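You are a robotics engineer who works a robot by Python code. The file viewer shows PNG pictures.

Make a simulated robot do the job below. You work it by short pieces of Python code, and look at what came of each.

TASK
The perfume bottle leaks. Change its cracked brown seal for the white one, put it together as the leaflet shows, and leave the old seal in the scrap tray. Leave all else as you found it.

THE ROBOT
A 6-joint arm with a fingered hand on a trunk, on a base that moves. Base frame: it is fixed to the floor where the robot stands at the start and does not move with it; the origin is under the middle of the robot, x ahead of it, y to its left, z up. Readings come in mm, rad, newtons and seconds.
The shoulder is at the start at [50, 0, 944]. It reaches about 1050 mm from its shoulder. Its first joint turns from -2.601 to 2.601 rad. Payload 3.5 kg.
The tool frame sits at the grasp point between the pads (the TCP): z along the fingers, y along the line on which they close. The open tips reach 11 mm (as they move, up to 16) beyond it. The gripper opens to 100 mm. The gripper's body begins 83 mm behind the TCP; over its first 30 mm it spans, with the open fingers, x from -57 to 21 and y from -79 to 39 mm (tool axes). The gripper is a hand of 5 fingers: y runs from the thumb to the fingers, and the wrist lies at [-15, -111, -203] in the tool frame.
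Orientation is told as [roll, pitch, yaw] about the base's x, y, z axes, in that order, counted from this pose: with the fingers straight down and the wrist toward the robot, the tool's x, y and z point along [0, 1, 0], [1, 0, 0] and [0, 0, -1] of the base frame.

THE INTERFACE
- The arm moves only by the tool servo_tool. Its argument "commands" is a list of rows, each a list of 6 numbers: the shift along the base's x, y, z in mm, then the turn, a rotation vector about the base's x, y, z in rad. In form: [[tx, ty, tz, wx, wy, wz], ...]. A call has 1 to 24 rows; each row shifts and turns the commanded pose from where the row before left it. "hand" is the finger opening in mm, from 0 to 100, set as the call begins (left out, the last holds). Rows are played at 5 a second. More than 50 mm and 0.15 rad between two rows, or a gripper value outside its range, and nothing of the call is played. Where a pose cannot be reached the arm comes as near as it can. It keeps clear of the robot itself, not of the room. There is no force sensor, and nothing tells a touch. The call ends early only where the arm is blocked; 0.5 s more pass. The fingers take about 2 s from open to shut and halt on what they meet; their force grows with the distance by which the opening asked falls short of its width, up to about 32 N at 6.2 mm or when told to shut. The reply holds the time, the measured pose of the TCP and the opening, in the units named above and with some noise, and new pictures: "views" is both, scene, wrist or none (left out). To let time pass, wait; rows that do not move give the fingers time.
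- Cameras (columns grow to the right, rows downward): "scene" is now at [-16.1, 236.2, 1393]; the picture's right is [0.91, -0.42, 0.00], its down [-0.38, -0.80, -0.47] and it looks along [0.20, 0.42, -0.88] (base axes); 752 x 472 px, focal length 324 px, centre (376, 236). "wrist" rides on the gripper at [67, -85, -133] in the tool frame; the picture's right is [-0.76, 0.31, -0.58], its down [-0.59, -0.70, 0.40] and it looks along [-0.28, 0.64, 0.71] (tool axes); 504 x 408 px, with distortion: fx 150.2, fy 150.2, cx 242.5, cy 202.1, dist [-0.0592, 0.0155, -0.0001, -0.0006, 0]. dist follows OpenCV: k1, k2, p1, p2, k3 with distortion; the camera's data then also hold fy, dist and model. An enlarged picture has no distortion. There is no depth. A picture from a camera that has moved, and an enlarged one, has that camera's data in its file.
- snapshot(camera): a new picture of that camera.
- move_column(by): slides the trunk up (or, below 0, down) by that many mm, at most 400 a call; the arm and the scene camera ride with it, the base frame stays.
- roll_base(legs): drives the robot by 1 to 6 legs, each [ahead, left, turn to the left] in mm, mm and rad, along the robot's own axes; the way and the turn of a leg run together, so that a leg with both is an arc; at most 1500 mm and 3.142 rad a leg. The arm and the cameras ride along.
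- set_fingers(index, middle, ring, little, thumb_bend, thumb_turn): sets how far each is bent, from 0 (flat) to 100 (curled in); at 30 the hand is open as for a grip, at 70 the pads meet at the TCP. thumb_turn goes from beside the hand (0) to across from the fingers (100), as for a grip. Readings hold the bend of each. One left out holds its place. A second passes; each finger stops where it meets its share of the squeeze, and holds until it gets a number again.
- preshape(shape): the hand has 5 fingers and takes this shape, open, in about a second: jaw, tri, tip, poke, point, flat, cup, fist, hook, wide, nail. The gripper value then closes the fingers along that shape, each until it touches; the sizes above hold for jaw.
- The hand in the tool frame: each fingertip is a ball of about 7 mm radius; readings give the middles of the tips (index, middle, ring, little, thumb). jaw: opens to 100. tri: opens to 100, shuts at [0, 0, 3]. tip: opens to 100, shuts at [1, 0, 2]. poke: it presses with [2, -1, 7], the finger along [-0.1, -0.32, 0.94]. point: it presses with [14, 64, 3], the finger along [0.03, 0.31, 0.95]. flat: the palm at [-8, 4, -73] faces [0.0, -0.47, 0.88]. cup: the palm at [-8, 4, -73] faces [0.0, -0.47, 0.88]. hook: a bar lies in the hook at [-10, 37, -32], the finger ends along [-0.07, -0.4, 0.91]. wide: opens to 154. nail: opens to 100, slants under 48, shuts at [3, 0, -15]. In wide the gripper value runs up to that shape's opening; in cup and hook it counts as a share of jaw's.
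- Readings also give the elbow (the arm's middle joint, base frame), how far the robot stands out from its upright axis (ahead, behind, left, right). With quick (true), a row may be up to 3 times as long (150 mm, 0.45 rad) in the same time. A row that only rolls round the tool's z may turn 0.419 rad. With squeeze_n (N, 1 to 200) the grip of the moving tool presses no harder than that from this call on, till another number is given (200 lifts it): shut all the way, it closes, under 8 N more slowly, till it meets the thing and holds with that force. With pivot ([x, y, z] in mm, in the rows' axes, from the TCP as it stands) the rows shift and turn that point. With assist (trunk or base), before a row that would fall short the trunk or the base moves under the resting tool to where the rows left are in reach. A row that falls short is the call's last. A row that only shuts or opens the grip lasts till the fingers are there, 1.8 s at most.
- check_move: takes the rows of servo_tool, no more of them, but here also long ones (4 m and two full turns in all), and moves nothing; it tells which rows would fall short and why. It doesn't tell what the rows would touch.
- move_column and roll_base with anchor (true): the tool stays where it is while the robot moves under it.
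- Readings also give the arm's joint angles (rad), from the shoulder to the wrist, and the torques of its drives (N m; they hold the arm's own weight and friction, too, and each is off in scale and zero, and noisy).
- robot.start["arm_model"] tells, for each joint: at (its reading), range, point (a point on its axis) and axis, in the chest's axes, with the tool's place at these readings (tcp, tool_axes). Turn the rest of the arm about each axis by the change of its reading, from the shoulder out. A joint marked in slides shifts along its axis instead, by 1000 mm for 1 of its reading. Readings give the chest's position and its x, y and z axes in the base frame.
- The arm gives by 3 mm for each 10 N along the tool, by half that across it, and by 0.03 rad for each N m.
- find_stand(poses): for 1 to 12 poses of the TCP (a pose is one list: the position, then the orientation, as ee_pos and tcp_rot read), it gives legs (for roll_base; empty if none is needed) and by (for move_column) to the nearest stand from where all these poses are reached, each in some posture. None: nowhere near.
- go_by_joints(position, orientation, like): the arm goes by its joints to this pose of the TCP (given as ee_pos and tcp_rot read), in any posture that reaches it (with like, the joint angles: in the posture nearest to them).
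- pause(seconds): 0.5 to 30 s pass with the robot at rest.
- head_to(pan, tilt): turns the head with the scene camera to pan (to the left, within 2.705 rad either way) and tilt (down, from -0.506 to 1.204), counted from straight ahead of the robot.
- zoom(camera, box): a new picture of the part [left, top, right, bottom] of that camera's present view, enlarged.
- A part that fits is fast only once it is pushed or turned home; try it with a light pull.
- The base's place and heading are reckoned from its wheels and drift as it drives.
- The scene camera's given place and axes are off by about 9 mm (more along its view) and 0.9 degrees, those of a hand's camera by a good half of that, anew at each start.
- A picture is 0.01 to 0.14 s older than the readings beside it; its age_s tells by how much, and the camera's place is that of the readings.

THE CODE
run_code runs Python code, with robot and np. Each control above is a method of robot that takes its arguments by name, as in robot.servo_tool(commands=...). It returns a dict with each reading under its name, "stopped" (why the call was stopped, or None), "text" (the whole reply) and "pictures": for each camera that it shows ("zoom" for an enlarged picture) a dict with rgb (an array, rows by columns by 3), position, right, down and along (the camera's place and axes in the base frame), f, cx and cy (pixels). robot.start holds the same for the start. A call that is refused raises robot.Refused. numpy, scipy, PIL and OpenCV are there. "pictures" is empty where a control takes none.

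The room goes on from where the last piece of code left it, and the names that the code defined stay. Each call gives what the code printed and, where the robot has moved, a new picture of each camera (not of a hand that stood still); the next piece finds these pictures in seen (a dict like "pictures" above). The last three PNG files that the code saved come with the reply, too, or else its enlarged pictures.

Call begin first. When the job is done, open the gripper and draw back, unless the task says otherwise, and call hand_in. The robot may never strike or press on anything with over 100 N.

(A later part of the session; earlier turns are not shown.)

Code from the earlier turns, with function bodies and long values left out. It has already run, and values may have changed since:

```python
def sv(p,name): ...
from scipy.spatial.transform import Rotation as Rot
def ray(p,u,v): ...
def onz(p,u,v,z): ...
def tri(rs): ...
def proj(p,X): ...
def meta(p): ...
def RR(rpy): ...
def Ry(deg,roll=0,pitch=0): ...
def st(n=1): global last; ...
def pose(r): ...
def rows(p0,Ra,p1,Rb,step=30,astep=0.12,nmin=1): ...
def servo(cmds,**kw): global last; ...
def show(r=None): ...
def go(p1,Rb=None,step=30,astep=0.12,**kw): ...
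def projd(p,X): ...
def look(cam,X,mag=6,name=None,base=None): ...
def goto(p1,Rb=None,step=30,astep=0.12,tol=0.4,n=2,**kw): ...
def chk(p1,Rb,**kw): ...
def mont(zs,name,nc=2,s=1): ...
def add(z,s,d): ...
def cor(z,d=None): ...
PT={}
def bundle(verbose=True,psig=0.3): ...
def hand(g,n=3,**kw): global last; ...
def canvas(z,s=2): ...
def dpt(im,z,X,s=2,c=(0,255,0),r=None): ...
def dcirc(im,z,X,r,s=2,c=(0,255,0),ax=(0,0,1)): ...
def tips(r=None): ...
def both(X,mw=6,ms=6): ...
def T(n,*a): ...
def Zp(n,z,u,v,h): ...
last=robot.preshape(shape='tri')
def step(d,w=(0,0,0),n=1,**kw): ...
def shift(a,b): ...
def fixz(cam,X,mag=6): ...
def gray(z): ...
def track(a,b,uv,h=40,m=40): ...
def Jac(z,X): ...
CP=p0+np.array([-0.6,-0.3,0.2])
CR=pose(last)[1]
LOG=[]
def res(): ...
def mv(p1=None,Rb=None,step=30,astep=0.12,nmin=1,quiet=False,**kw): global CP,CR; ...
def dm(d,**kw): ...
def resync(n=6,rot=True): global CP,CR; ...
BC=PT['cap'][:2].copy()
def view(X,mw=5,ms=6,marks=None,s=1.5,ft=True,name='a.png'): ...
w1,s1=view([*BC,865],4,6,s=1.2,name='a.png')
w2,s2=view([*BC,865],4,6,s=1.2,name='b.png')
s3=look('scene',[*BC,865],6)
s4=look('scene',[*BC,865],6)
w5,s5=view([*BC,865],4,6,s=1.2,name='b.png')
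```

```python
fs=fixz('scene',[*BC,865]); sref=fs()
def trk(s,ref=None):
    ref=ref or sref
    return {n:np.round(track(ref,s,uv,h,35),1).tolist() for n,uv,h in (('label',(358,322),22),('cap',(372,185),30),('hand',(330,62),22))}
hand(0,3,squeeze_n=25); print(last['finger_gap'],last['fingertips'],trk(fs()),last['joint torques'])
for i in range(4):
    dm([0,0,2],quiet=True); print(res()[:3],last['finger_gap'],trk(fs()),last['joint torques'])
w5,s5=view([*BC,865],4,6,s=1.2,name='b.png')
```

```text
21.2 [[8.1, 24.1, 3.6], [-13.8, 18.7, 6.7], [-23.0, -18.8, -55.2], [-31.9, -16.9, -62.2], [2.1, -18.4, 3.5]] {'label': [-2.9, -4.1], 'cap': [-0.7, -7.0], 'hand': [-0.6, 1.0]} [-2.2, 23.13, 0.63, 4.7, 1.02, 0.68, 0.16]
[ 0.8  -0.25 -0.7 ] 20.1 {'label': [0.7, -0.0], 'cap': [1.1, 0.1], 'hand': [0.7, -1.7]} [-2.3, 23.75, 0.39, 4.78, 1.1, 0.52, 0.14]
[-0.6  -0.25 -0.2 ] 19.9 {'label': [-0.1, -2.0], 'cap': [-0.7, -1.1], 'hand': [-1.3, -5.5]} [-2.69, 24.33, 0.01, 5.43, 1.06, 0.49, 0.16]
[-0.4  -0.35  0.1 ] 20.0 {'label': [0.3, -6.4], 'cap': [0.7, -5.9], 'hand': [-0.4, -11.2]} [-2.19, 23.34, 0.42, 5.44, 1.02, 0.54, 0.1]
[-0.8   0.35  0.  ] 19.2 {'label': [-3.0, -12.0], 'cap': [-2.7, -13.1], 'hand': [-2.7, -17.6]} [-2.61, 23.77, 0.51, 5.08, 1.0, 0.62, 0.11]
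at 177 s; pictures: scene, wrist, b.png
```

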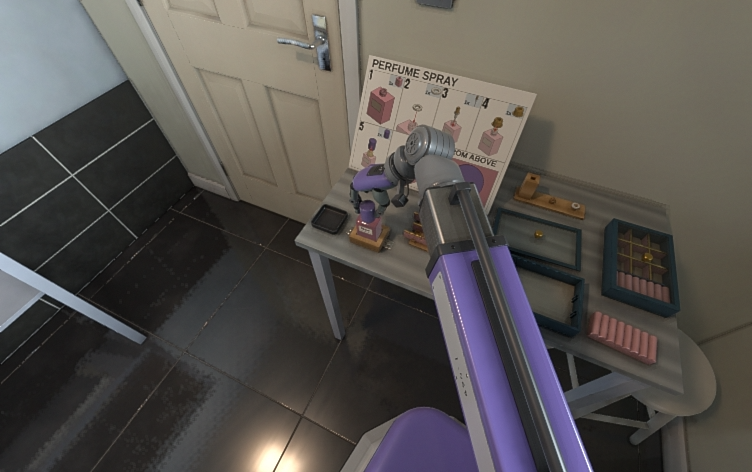

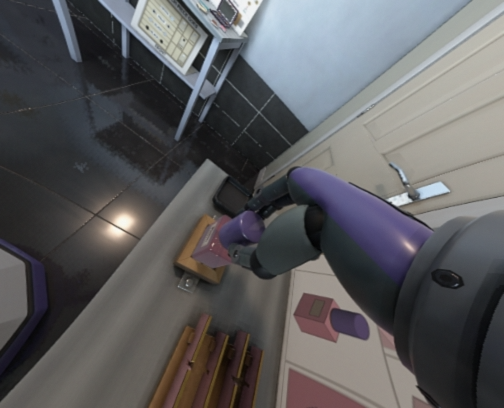

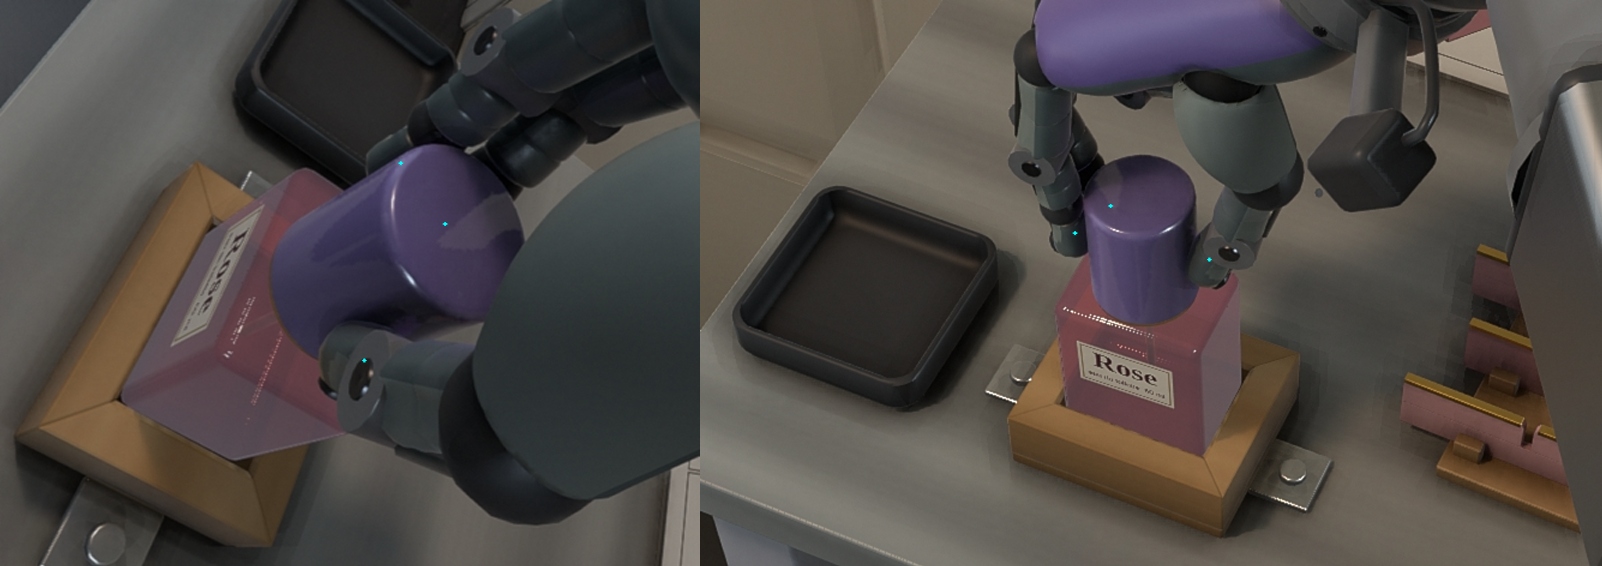

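```python
for i in range(4):
    dm([0,0,-2.5],quiet=True); print(res()[:3],last['finger_gap'],trk(fs()),last['joint torques'])
hand(55,8,squeeze_n=200); print(trk(fs()),last['fingertips'])
mv([*BC,872],Ry(100))
for i in range(4):
    dm([0,0,2],quiet=True); print(res()[:3],last['joint torques'])
mv([*BC,925],Ry(100))
def mk(im,z,k):
    dcirc(im,z,PT['cap'],15.5,k)
    for n in ('FL','FR','BL','BR','sL','sR'): dpt(im,z,PT[n],k)
w5,s5=view([*BC,850],4,6,mk,s=1.2,name='b.png')
```

```text
[-0.2  -0.05  1.1 ] 19.2 {'label': [-1.3, -7.8], 'cap': [-1.8, -8.3], 'hand': [-2.0, -12.9]} [-2.57, 22.83, 0.58, 4.9, 1.07, 0.62, 0.13]
[0.3  2.25 1.  ] 19.2 {'label': [-1.8, -4.2], 'cap': [-2.9, -4.1], 'hand': [-3.0, -7.8]} [-2.53, 22.75, 0.21, 5.82, 1.05, 0.74, 0.15]
[-0.6   1.75  0.2 ] 19.2 {'label': [-1.0, -1.1], 'cap': [-1.2, -1.7], 'hand': [-1.6, -4.2]} [-2.1, 22.71, 0.66, 4.62, 1.1, 0.64, 0.11]
[-1.5   1.05  0.5 ] 19.2 {'label': [-1.5, 3.1], 'cap': [-3.3, 4.9], 'hand': [-2.5, 1.9]} [-2.1, 22.25, 0.24, 4.92, 1.1, 0.61, 0.21]
{'label': [1.1, 4.0], 'cap': [6.1, 5.7], 'hand': [-2.6, 2.0]} [[8.5, 34.6, 3.9], [-9.1, 35.0, 3.8], [-24.4, -16.8, -41.3], [-33.7, -16.1, -49.4], [0.2, -35.6, 2.6]]
at [402.3  497.95 872.  ] res [-1.3  -0.25 -0.6   0.03 -0.17 -0.02] gap 56.4
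[-1.2   1.05  1.7 ] [-2.27, 21.91, 0.14, 3.83, 0.73, 0.66, 0.14]
[-1.3   1.45 -1.1 ] [-1.91, 22.16, 0.39, 4.02, 0.84, 0.45, 0.15]
[-0.8   0.45 -0.3 ] [-2.93, 21.95, 0.24, 4.63, 0.8, 0.51, 0.16]
[-0.4  -0.95 -0.1 ] [-2.57, 22.03, 0.61, 5.47, 0.85, 0.53, 0.03]
at [402.3  497.95 925.  ] res [-1.1  -0.55 -0.7   0.05 -0.28 -0.02] gap 56.4
at 185 s; pictures: scene, wrist, b.png
```

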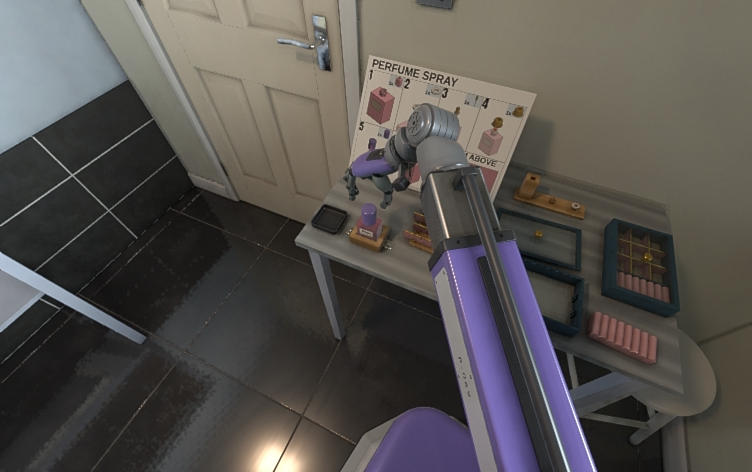

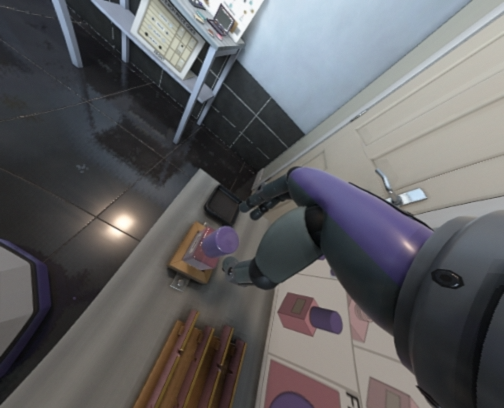

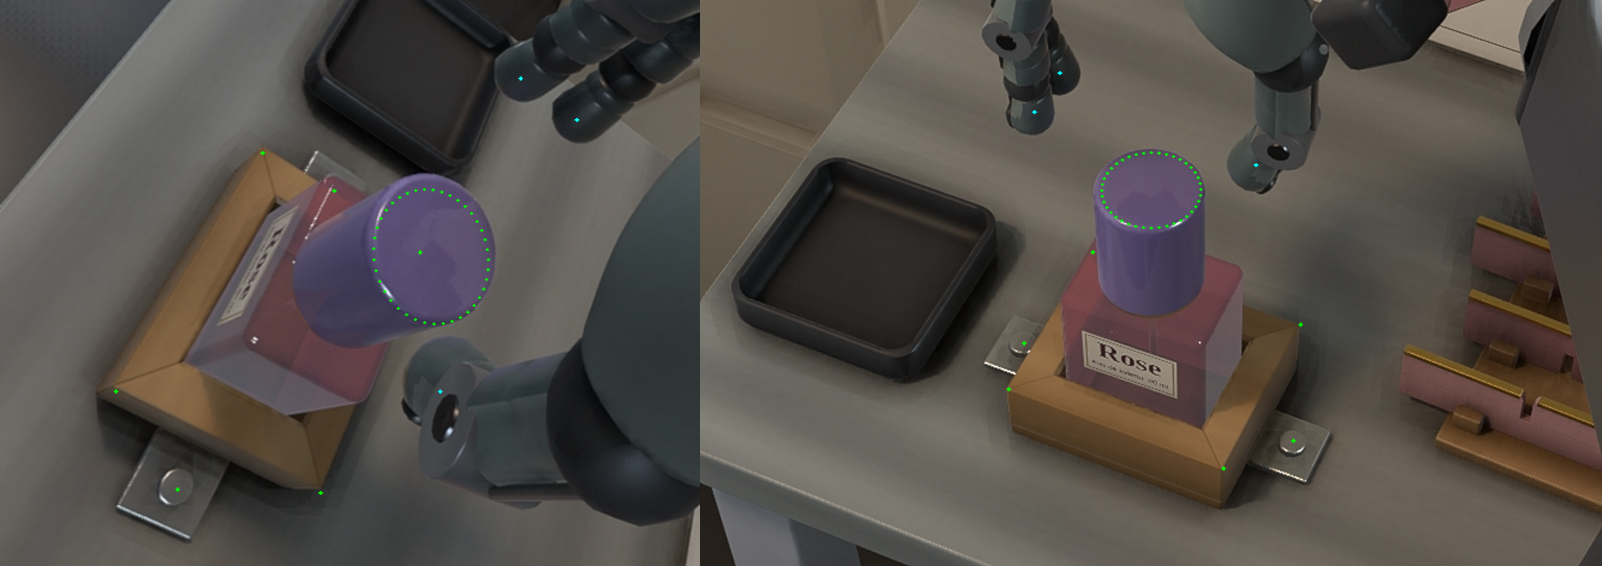

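```python
AM=robot.start['arm_model']
def armJ(r):
    q=np.array(r['joint angles'])-np.array(AM['at']); P=np.array(AM['point'],float);A=np.array(AM['axis'],float);tcp=np.array(AM['tcp'],float)
    for i in range(7):
        if np.linalg.norm(A[i])<0.5: continue
        if AM['slides'][i]:
            P[i+1:]+=A[i]*1000*q[i]; tcp=tcp+A[i]*1000*q[i]
        else:
            M=Rot.from_rotvec(A[i]*q[i]).as_matrix()
            P[i+1:]=(P[i+1:]-P[i])@M.T+P[i]; A[i+1:]=A[i+1:]@M.T; tcp=M@(tcp-P[i])+P[i]
    J=np.zeros((7,6))
    for i in range(7):
        if AM['slides'][i]: J[i,:3]=A[i]
        else: J[i,:3]=np.cross(A[i],(tcp-P[i])/1000); J[i,3:]=A[i]
    return J
def tq(n=4):
    global last
    t=[]
    for i in range(n): last=robot.servo_tool(commands=[[0]*6]); t.append(last['joint torques'])
    return np.mean(t,0)
SIG=np.array([0.35,0.4,1,0.7,0.05,0.07,0.04])
def force(t,t0):
    J=armJ(last)/SIG[:,None]; A=np.r_[J,np.diag([0.02,0.02,0.02,12,12,12])]
    return np.linalg.lstsq(A,np.r_[(t-t0)/SIG,np.zeros(6)],rcond=None)[0]
BC=np.array([401.9,499.0])
mv([*BC,872],Ry(101),step=12); hand(40,5)
t0=tq(6); print(t0); print(armJ(last))
fs=fixz('scene',[*PT['cap'][:2],865]); sref=fs()
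hand(0,2,squeeze_n=22);hand(0,3); print(last['finger_gap'],last['fingertips'],trk(fs()),force(tq(),t0))
ey=Ry(101)[:,1]; ex=Ry(101)[:,0]
def lean(d,ang):
    M=Rot.from_rotvec(np.cross([0,0,1],ey)*np.radians(ang)).as_matrix()
    mv(CP+ey*d,M@CR,quiet=True)
for i in range(4):
    lean(2,1.2); print(res()[:3],last['finger_gap'],trk(fs()),force(tq(),t0))
w5,s5=view([*BC,860],4,6,s=1.2,name='b.png')
```

```text
at [401.9 499.  872. ] res [ 0.8   1.5   1.3  -0.03 -0.12 -0.04] gap 56.4
[-2.49 21.53  0.39  4.1   0.82  0.51  0.11]
[[ 0.5  -0.35 -0.   -0.    0.   -1.  ]
 [ 0.09  0.08  0.6   0.71 -0.7  -0.  ]
 [-0.    0.    0.    0.    0.    0.  ]
 [ 0.7   0.7   0.15  0.    0.    0.  ]
 [-0.16  0.14  0.1   0.7   0.7   0.15]
 [ 0.17  0.15  0.05  0.66 -0.55 -0.5 ]
 [-0.03  0.01  0.01 -0.11  0.59 -0.8 ]]
26.2 [[7.9, 18.9, 3.1], [-9.9, 17.4, 2.3], [-23.1, -20.3, -54.2], [-32.1, -16.8, -61.9], [0.2, -22.4, 2.0]] {'label': [-1.2, -1.0], 'cap': [-0.9, -1.4], 'hand': [1.9, 0.2]} [ 0.49  0.26  1.37 -0.01 -0.01 -0.01]
[-0.52  0.34  0.4 ] 26.2 {'label': [-3.8, -2.3], 'cap': [-8.2, -4.0], 'hand': [-10.8, -2.8]} [ 0.82  1.53 -0.07 -0.01  0.01  0.  ]
[-0.04 -0.13  0.5 ] 26.2 {'label': [-4.3, -3.9], 'cap': [-11.4, -6.9], 'hand': [-16.1, -5.9]} [ 0.67  2.51 -2.75 -0.01  0.04  0.  ]
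[-0.56 -0.79  1.8 ] 26.2 {'label': [-5.8, -6.5], 'cap': [-19.8, -12.0], 'hand': [-30.0, -11.8]} [ 0.62  2.97 -2.84 -0.03  0.02  0.04]
[ 0.13 -1.55  1.7 ] 26.2 {'label': [-7.9, -6.5], 'cap': [-25.1, -12.3], 'hand': [2.1, -25.1]} [-0.09  3.48 -3.24 -0.01  0.03  0.03]
at 201 s; pictures: scene, wrist, b.png
```

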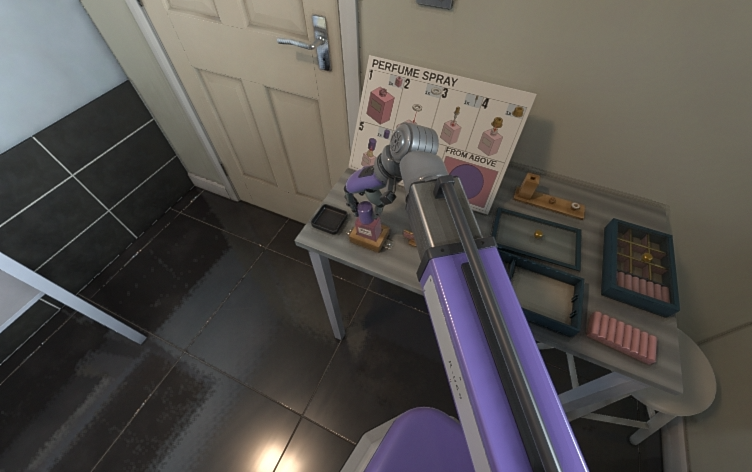

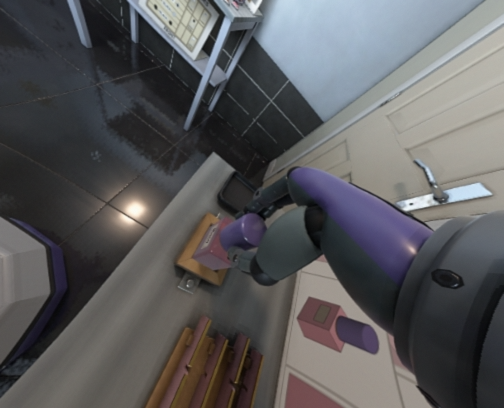

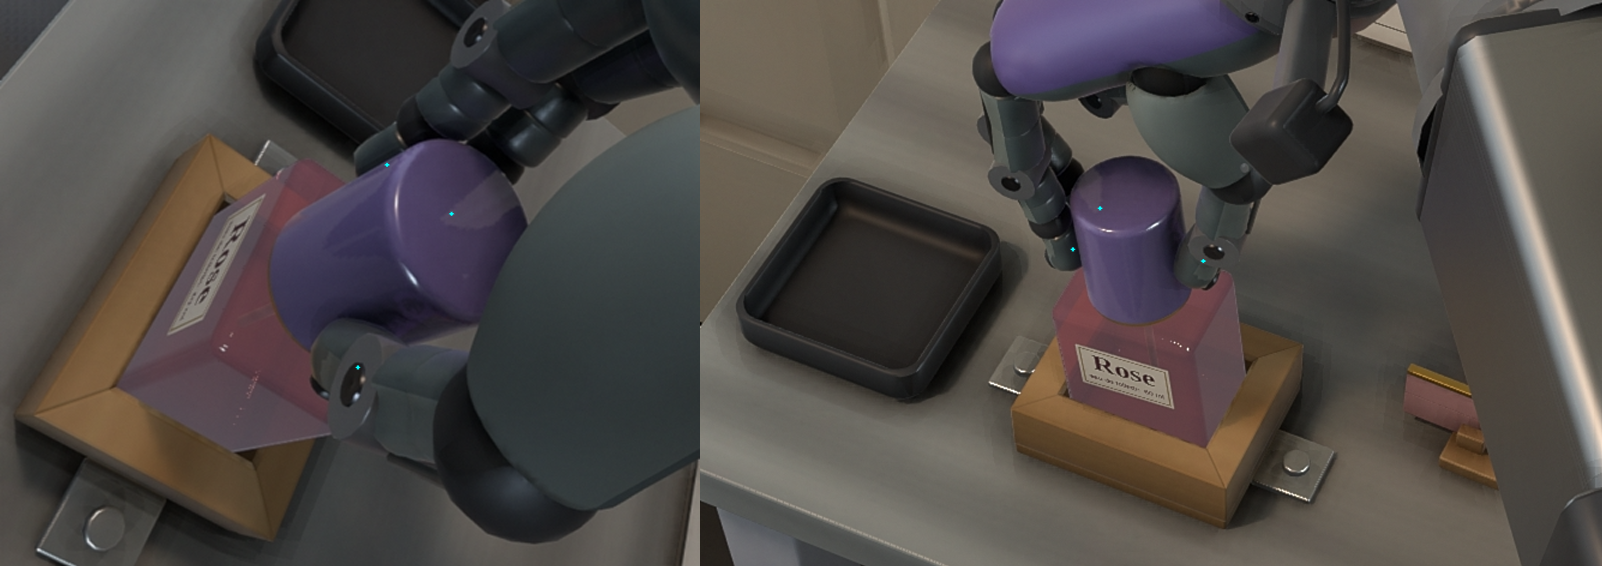

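```python
sref=fs()
def trk(s,ref=None):
    ref=ref or sref
    return {n:np.round(track(ref,s,uv,h,35),1).tolist() for n,uv,h in (('label',(352,318),22),('cap',(354,172),30),('hand',(290,50),22))}
for i in range(3):
    lean(2,1.0); print(res()[:3],last['finger_gap'],trk(fs()),force(tq(),t0))
w5,s5=view([*BC,860],4,6,s=1.2,name='b.png')
```

```text
[ 0.01 -0.92  1.2 ] 26.1 {'label': [-0.2, 0.0], 'cap': [-0.9, -0.2], 'hand': [-6.2, -1.9]} [ 0.83  5.79 -2.59 -0.02  0.04  0.02]
[-0.11 -1.48  2.  ] 25.8 {'label': [-0.7, -0.4], 'cap': [-2.1, -1.0], 'hand': [-17.4, -4.2]} [ 0.35  7.06 -3.25 -0.04  0.06  0.02]
[ 0.77 -2.44  2.1 ] 25.4 {'label': [-2.1, -0.9], 'cap': [-3.7, -1.1], 'hand': [-19.9, -7.0]} [ 0.99 10.78 -3.7  -0.05  0.06 -0.03]
at 207 s; pictures: scene, wrist, b.png
```

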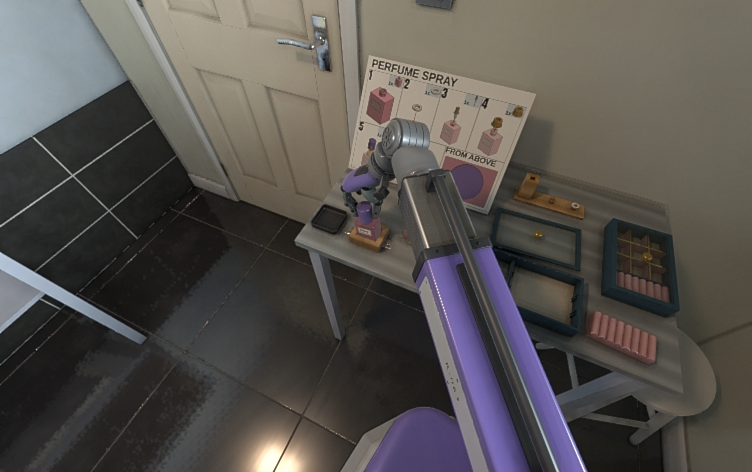

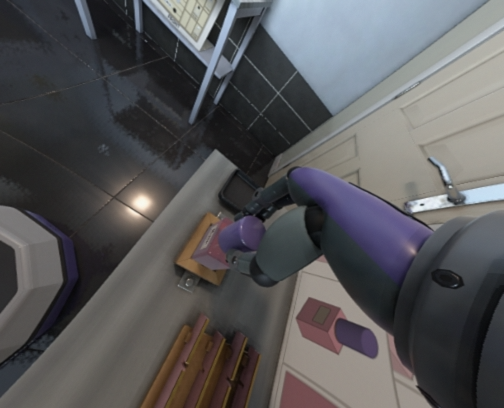

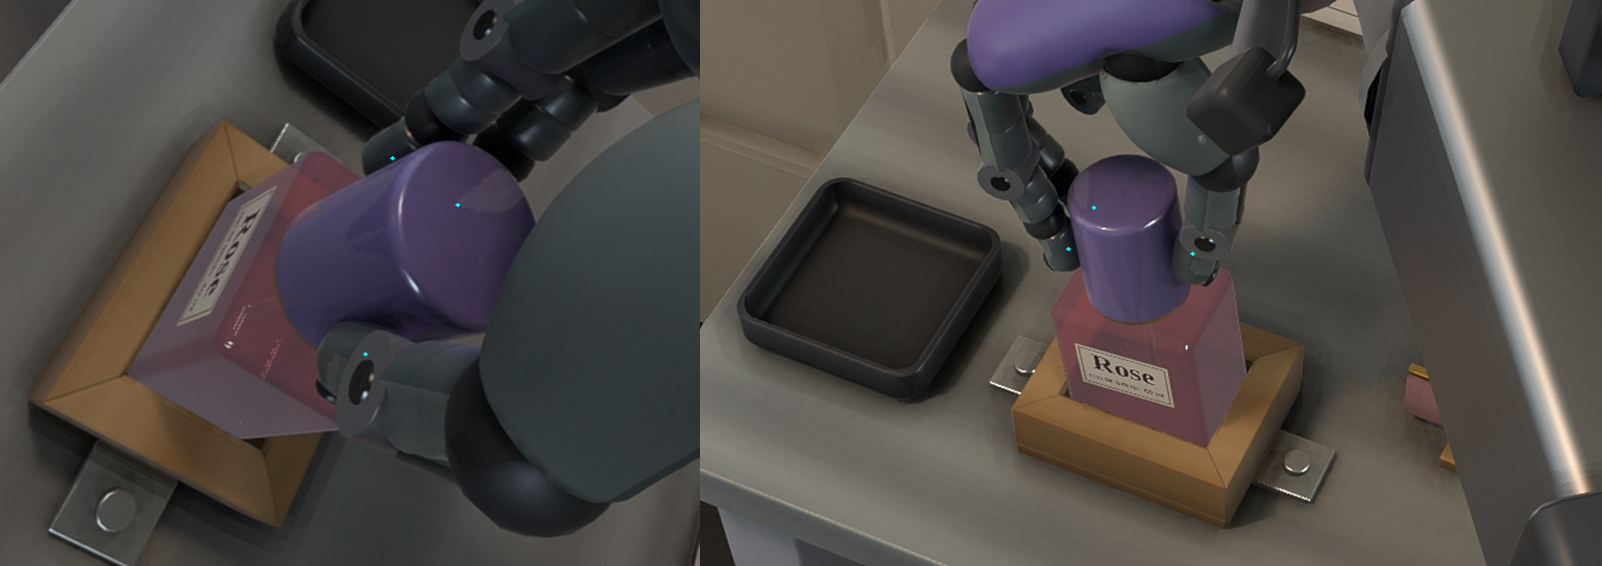

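```python
sref=fs(); t1=tq()
axb=np.array([0,0,1])*np.cos(0.095)+ey*np.sin(0.095)
for i in range(6):
    mv(CP+axb*1.5,quiet=True); k=trk(fs()); print(res()[:3],last['finger_gap'],k,force(tq(3),t1))
    if k['label'][1]-k['cap'][1]>4 or k['label'][1]<-8: break
w5,s5=view([*BC,860],4,6,s=1.2,name='b.png')
```

```text
[-0.4  -1.98  0.01] 23.5 {'label': [-0.1, -0.0], 'cap': [-0.9, -0.1], 'hand': [-0.5, -0.9]} [-0.34 -1.43  2.93 -0.   -0.01  0.01]
[-0.47 -2.02 -0.99] 23.7 {'label': [-0.1, 0.0], 'cap': [-2.2, -0.2], 'hand': [0.8, -2.0]} [-0.4  -0.89  5.97 -0.05 -0.05 -0.04]
[ 1.45 -1.66 -1.78] 23.4 {'label': [-0.3, 0.1], 'cap': [-3.1, -0.1], 'hand': [0.6, -4.4]} [-0.1  -0.63  8.65 -0.07 -0.06 -0.04]
[ 0.68 -1.9  -2.07] 23.2 {'label': [-0.3, 0.1], 'cap': [-3.0, -0.8], 'hand': [-1.6, -4.0]} [ 0.26 -1.22  9.34 -0.04 -0.02 -0.05]
[ 0.21 -3.14 -1.97] 23.2 {'label': [-0.2, -0.0], 'cap': [-4.7, -4.0], 'hand': [-0.8, -8.7]} [ 0.2  -1.51  9.45 -0.06 -0.04 -0.04]
[ 0.83 -2.48 -1.26] 23.1 {'label': [0.0, -0.2], 'cap': [-6.1, -9.9], 'hand': [-3.0, -14.1]} [ 0.13 -1.43  7.74 -0.09 -0.05 -0.04]
at 216 s; pictures: scene, wrist, b.png
```

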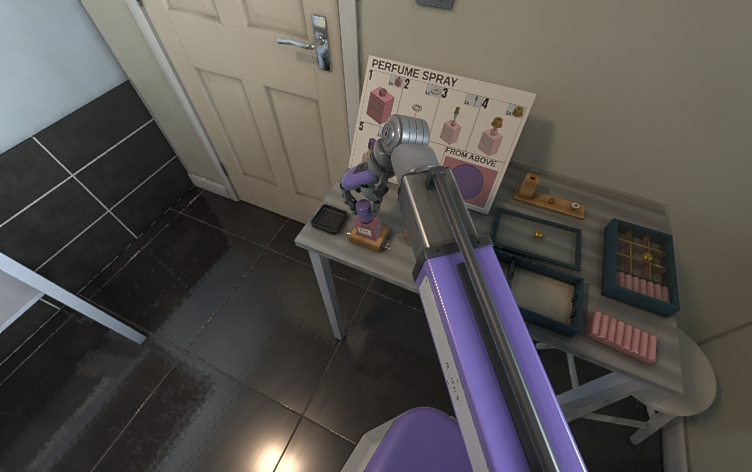

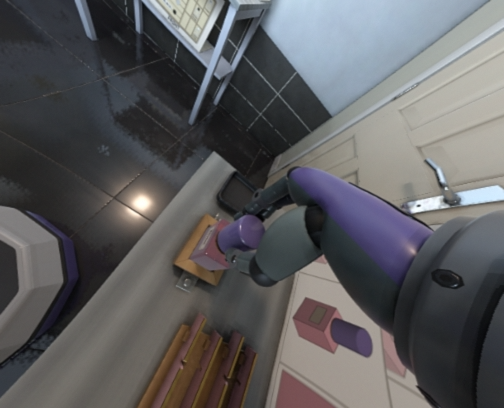

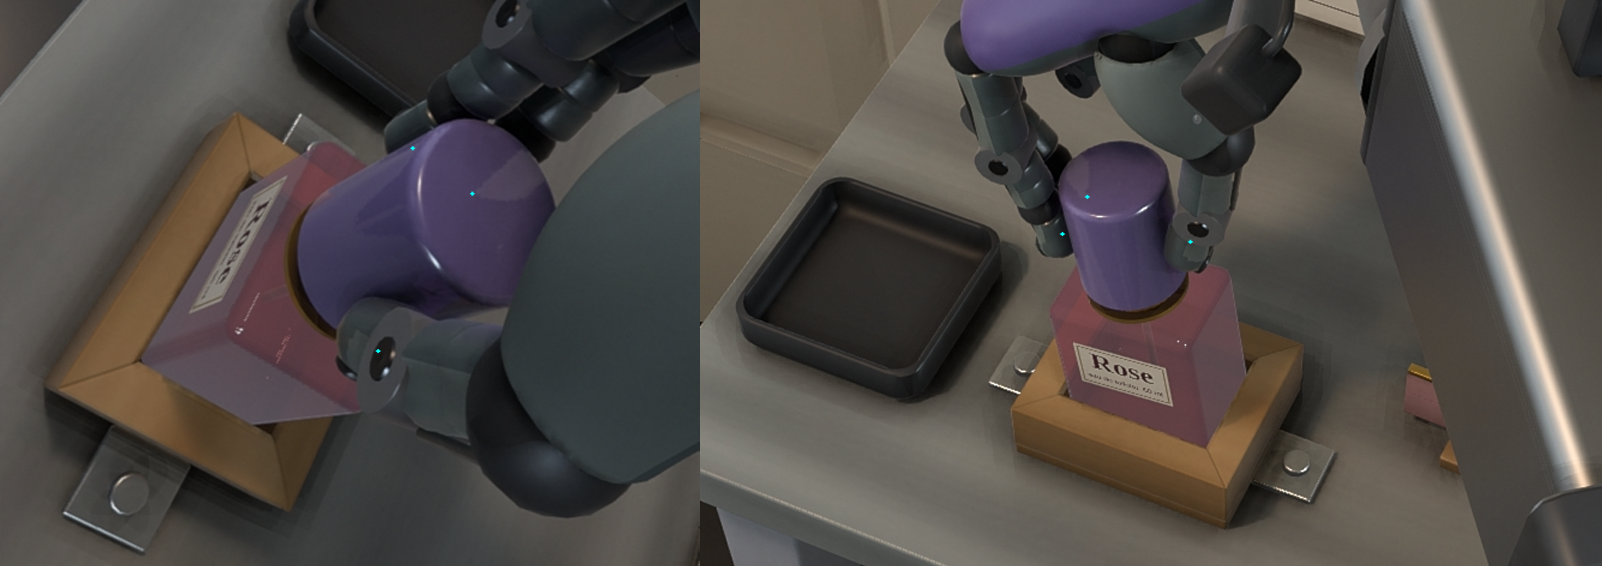

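```python
lean(-2,-1); mv(CP+axb*2,quiet=True); print(trk(fs()),force(tq(2),t0))
lean(-2,-1); print(trk(fs()),force(tq(2),t0))
mv([BC[0],BC[1],CP[2]],Ry(101),step=2); print(trk(fs()),force(tq(2),t0),last['fingertips'])
w5,s5=view([*BC,860],4,6,s=1.2,name='a.png')
sref=fs()
for i in range(2):
    dm([0,0,2],quiet=True); print(trk(fs()),force(tq(2),t0))
w5,s5=view([*BC,860],4,6,s=1.2,name='b.png')
```

```text
{'label': [0.1, -0.9], 'cap': [-4.6, -14.7], 'hand': [2.2, -17.0]} [ 1.32  5.37  2.99 -0.09  0.02  0.01]
{'label': [0.2, -0.9], 'cap': [-3.9, -15.0], 'hand': [5.8, -16.1]} [ 0.44  2.8   2.12 -0.06  0.04  0.04]
at [401.9  499.   882.95] res [-0.9  -1.9  -0.05 -0.21 -0.45 -0.1 ] gap 22.6
{'label': [11.3, 7.8], 'cap': [28.3, -7.0], 'hand': [35.0, 4.9]} [ 0.08 -0.01  0.33 -0.02  0.02  0.04] [[8.9, 20.0, 3.7], [-9.0, 17.6, 4.5], [-23.3, -20.2, -54.6], [-32.1, -17.0, -63.4], [1.0, -21.8, 2.0]]
{'label': [0.0, -0.0], 'cap': [1.3, -1.3], 'hand': [0.7, -1.9]} [ 0.18  0.28  0.08 -0.03  0.04 -0.01]
{'label': [0.0, -0.0], 'cap': [-1.7, -5.9], 'hand': [-1.9, -7.6]} [ 0.3   0.23  0.23 -0.03  0.02 -0.  ]
at 224 s; pictures: scene, wrist, a.png, b.png
```

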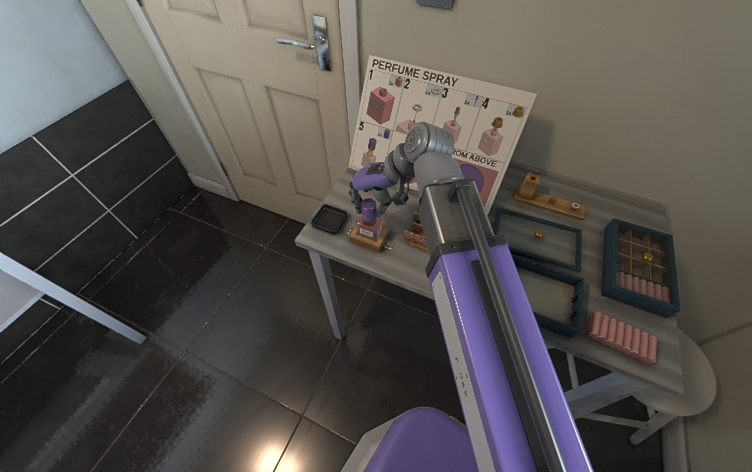

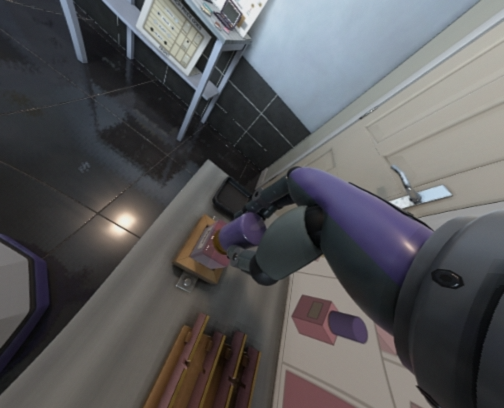

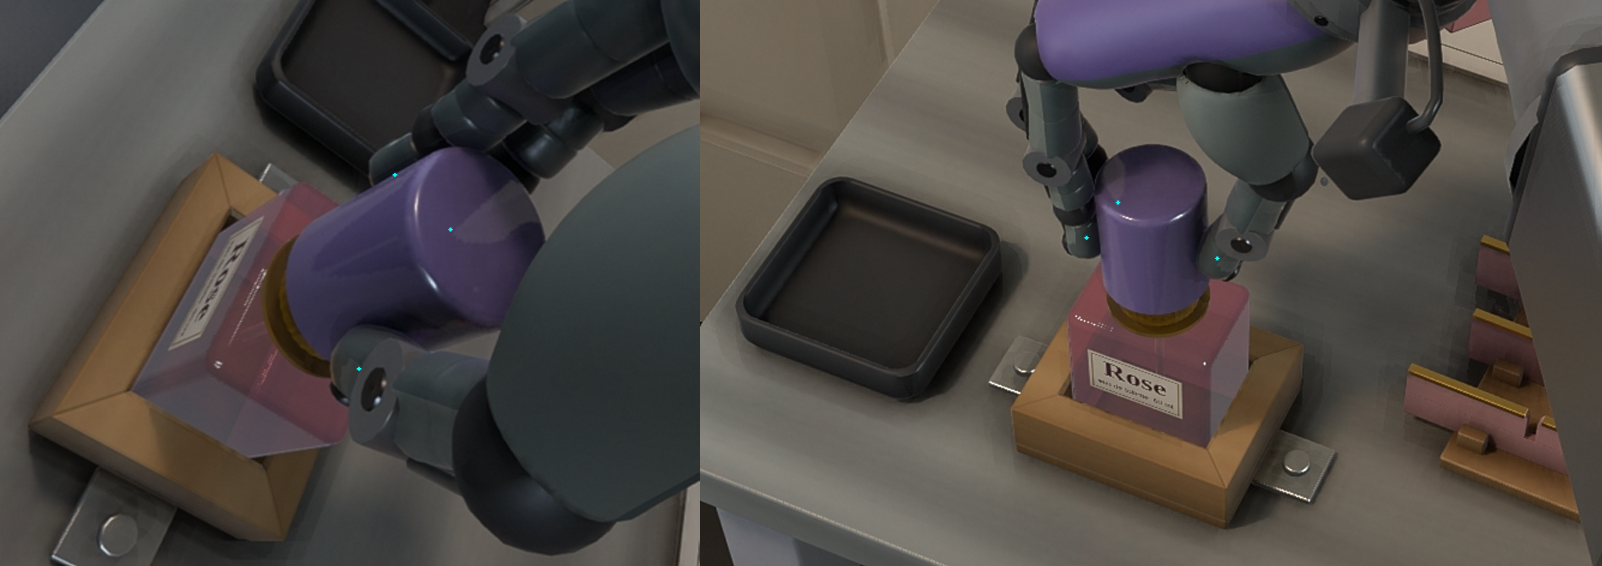

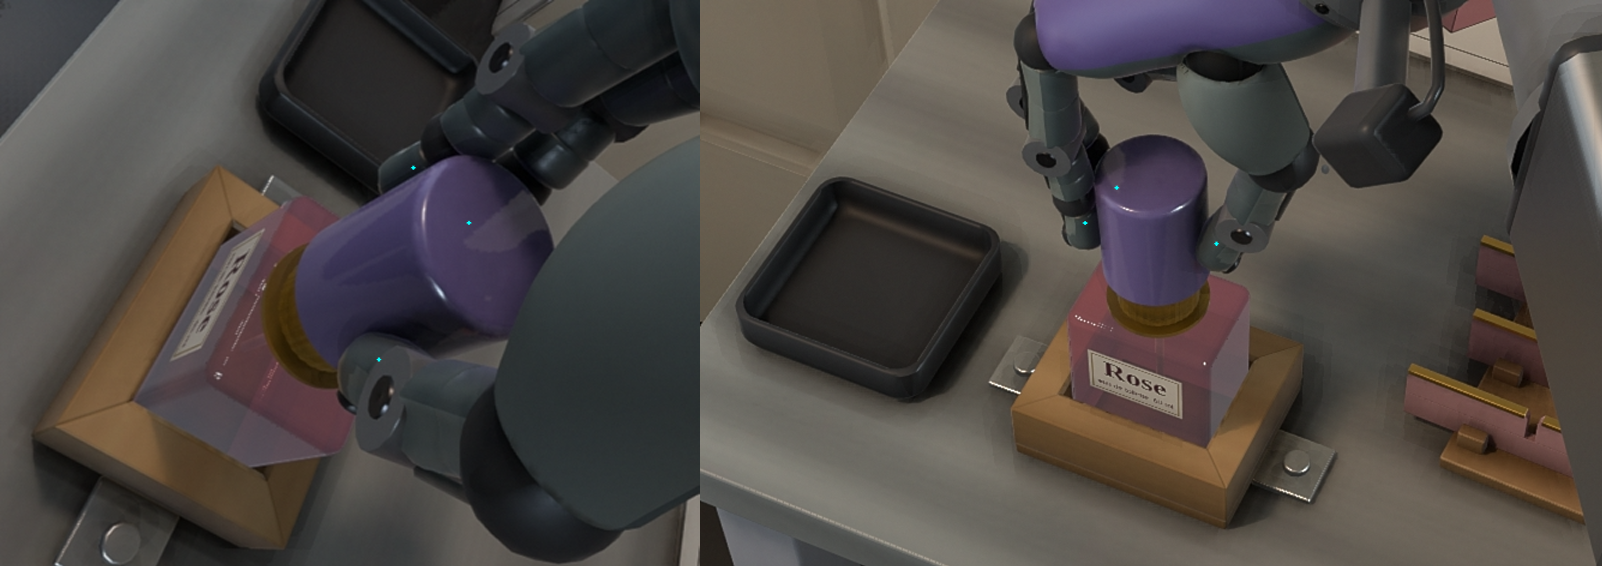

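```python
mv([*BC,935],step=6)
def mk(im,z,k):
    p,R=pose(last)
    for h in (19,-23): dcirc(im,z,p+[0,0,h],17,k)
w5,s5=view([*BC,900],3,6,mk,s=1.2,name='a.png')
CAPP=np.array([485.,610.])
mv([*CAPP,935],step=20); mv([*CAPP,812],step=15)
dm([0,0,-2]); t0=tq()
w5,s5=view([*CAPP,795],4,6,mk,s=1.2,name='b.png')
```

```text
at [401.9 499.  935. ] res [-0.2  -0.7  -0.2  -0.21 -0.45 -0.1 ] gap 23.1
at [485. 610. 935.] res [ 0.8  -0.9  -2.2  -0.23 -0.34 -0.1 ] gap 23.5
at [485. 610. 812.] res [-0.4  -0.6  -0.1  -0.23 -0.34 -0.1 ] gap 23.5
at [485. 610. 810.] res [-1.2   1.4   0.7  -0.23 -0.34 -0.1 ] gap 23.5
at 233 s; pictures: scene, wrist, a.png, b.png
```

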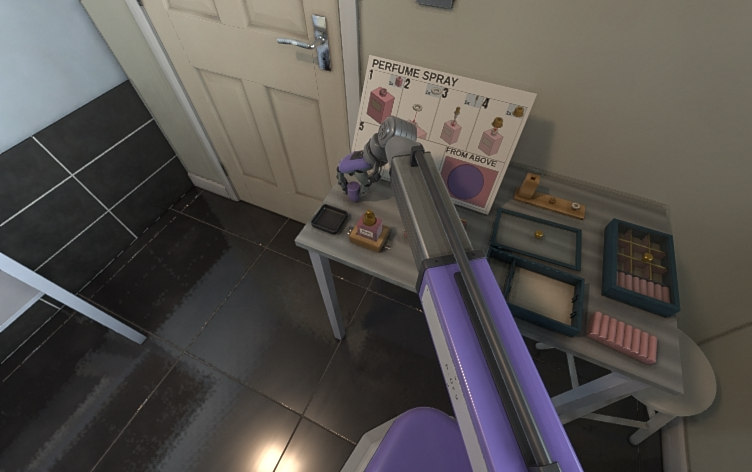

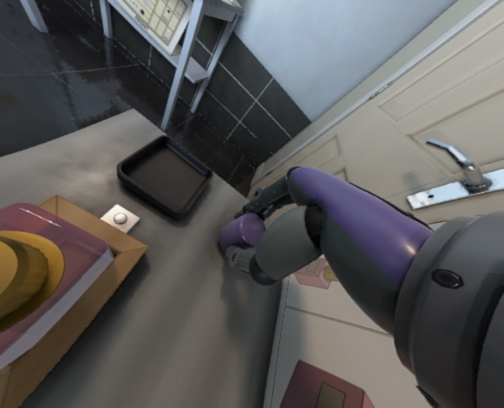

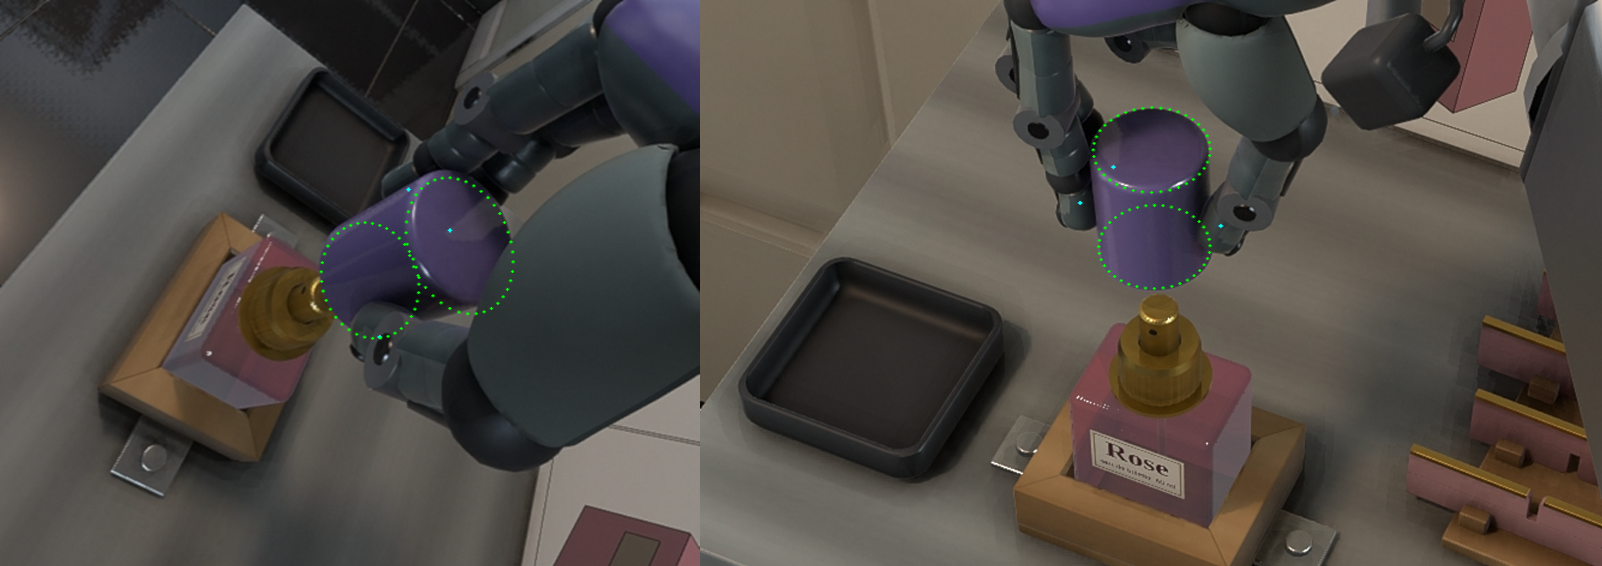

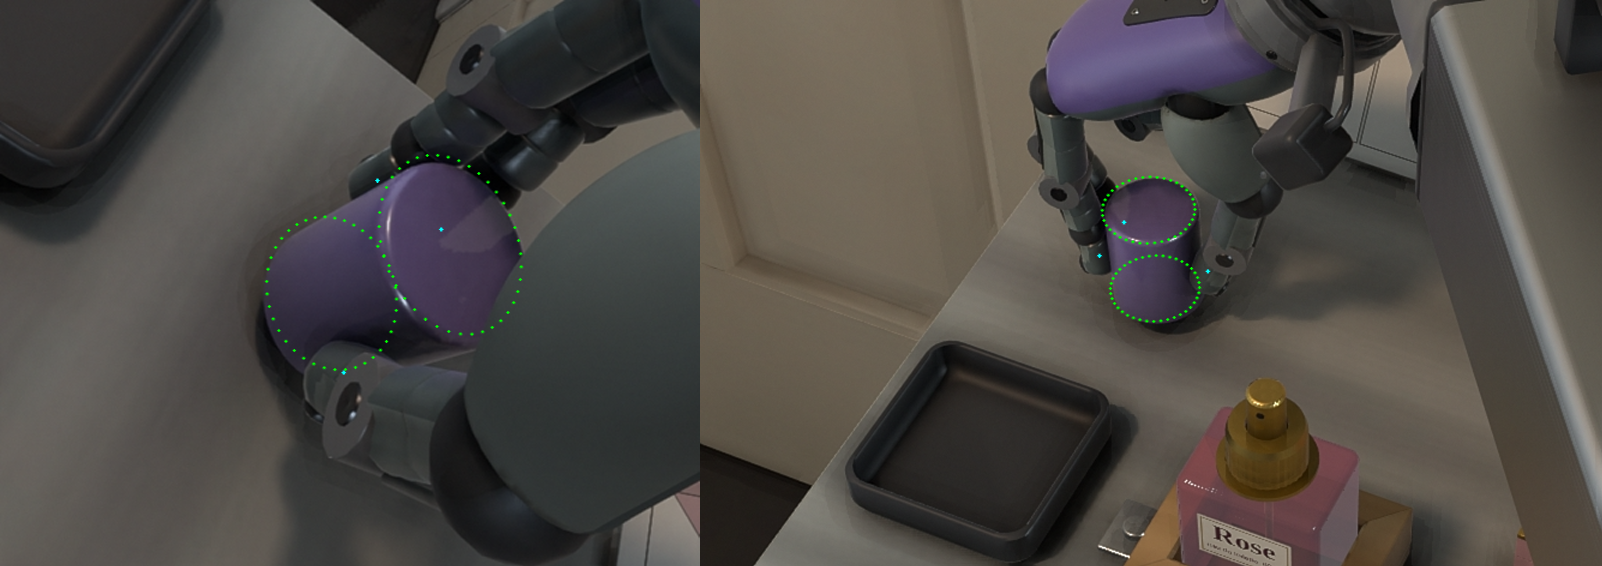

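```python
for i in range(12):
    dm([0,0,-1.5 if i<4 else -1],quiet=True); F=force(tq(3),t0); print(CP[2],res()[2].round(1),F)
    if F[2]<-2.0: break
```

```text
808.5 -0.5 [ 0.15 -0.06  0.8  -0.01 -0.    0.05]
807.0 -0.9 [ 0.29 -0.15  0.59  0.01  0.    0.06]
805.5 -0.9 [ 0.12 -0.43  0.67 -0.02 -0.    0.05]
804.0 -0.7 [ 0.1  -0.19  0.52 -0.01  0.03  0.03]
803.0 0.3 [ 0.02 -0.12  0.15  0.   -0.    0.04]
802.0 -1.3 [-0.01 -0.05  0.4  -0.02 -0.01  0.04]
801.0 -1.4 [-0.02  0.34 -1.84  0.01  0.03  0.06]
800.0 -0.6 [-0.4  -0.99 -3.16  0.05 -0.01  0.05]
at 245 s; pictures: scene, wrist
```

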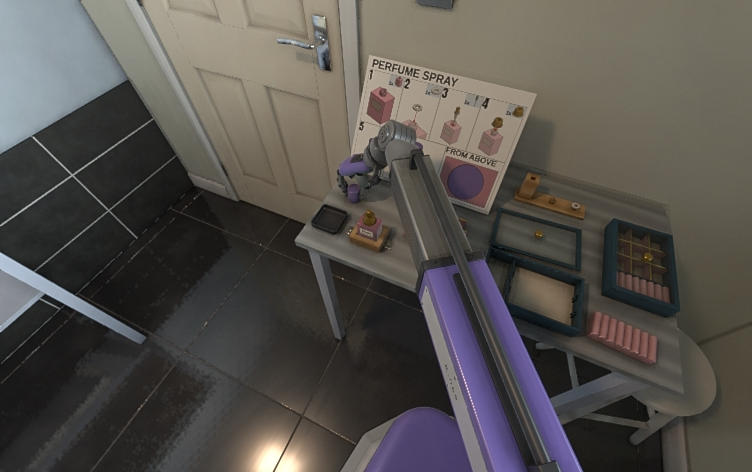

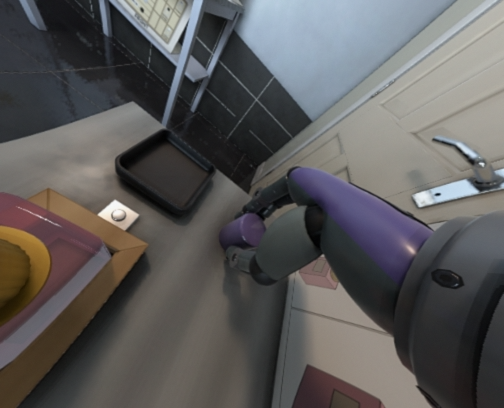

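```python
dm([0,0,0.7]); hand(36,4); hand(55,4); dm([0,0,40],step=8)
wc,sc=view([*CAPP,800],4,6,s=1.2,name='a.png')
mv([*CAPP,930]); print(np.mean(LOG[-20:],0))
mv([*BC,915],Ry(101)); st(); A1=look('wrist',[*BC,850],4); A0=look('scene',[*BC,850],6)
mv([*BC,915],Ry(5)); st(); A2=look('wrist',[*BC,850],4)
mont([A1],'b.png',1,2);mont([A2],'c.png',1,2)
```

```text
at [485.  610.  800.7] res [ 0.    1.   -0.1  -0.23 -0.34 -0.1 ] gap 24.7
at [485.  610.  840.7] res [ 1.5   1.9  -1.8  -0.23 -0.34 -0.1 ] gap 55.3
at [485. 610. 930.] res [ 1.3   1.8  -1.1  -0.21 -0.45 -0.1 ] gap 55.3
[-0.19  0.18 -0.43 -0.23 -0.35 -0.1 ]
at [401.9 499.  915. ] res [-0.5   0.1   0.5  -0.21 -0.45 -0.1 ] gap 55.3
at [401.9 499.  915. ] res [-1.4   0.6  -0.6  -0.16 -0.13  0.04] gap 55.3
at 257 s; pictures: scene, wrist, a.png, b.png, c.png
```

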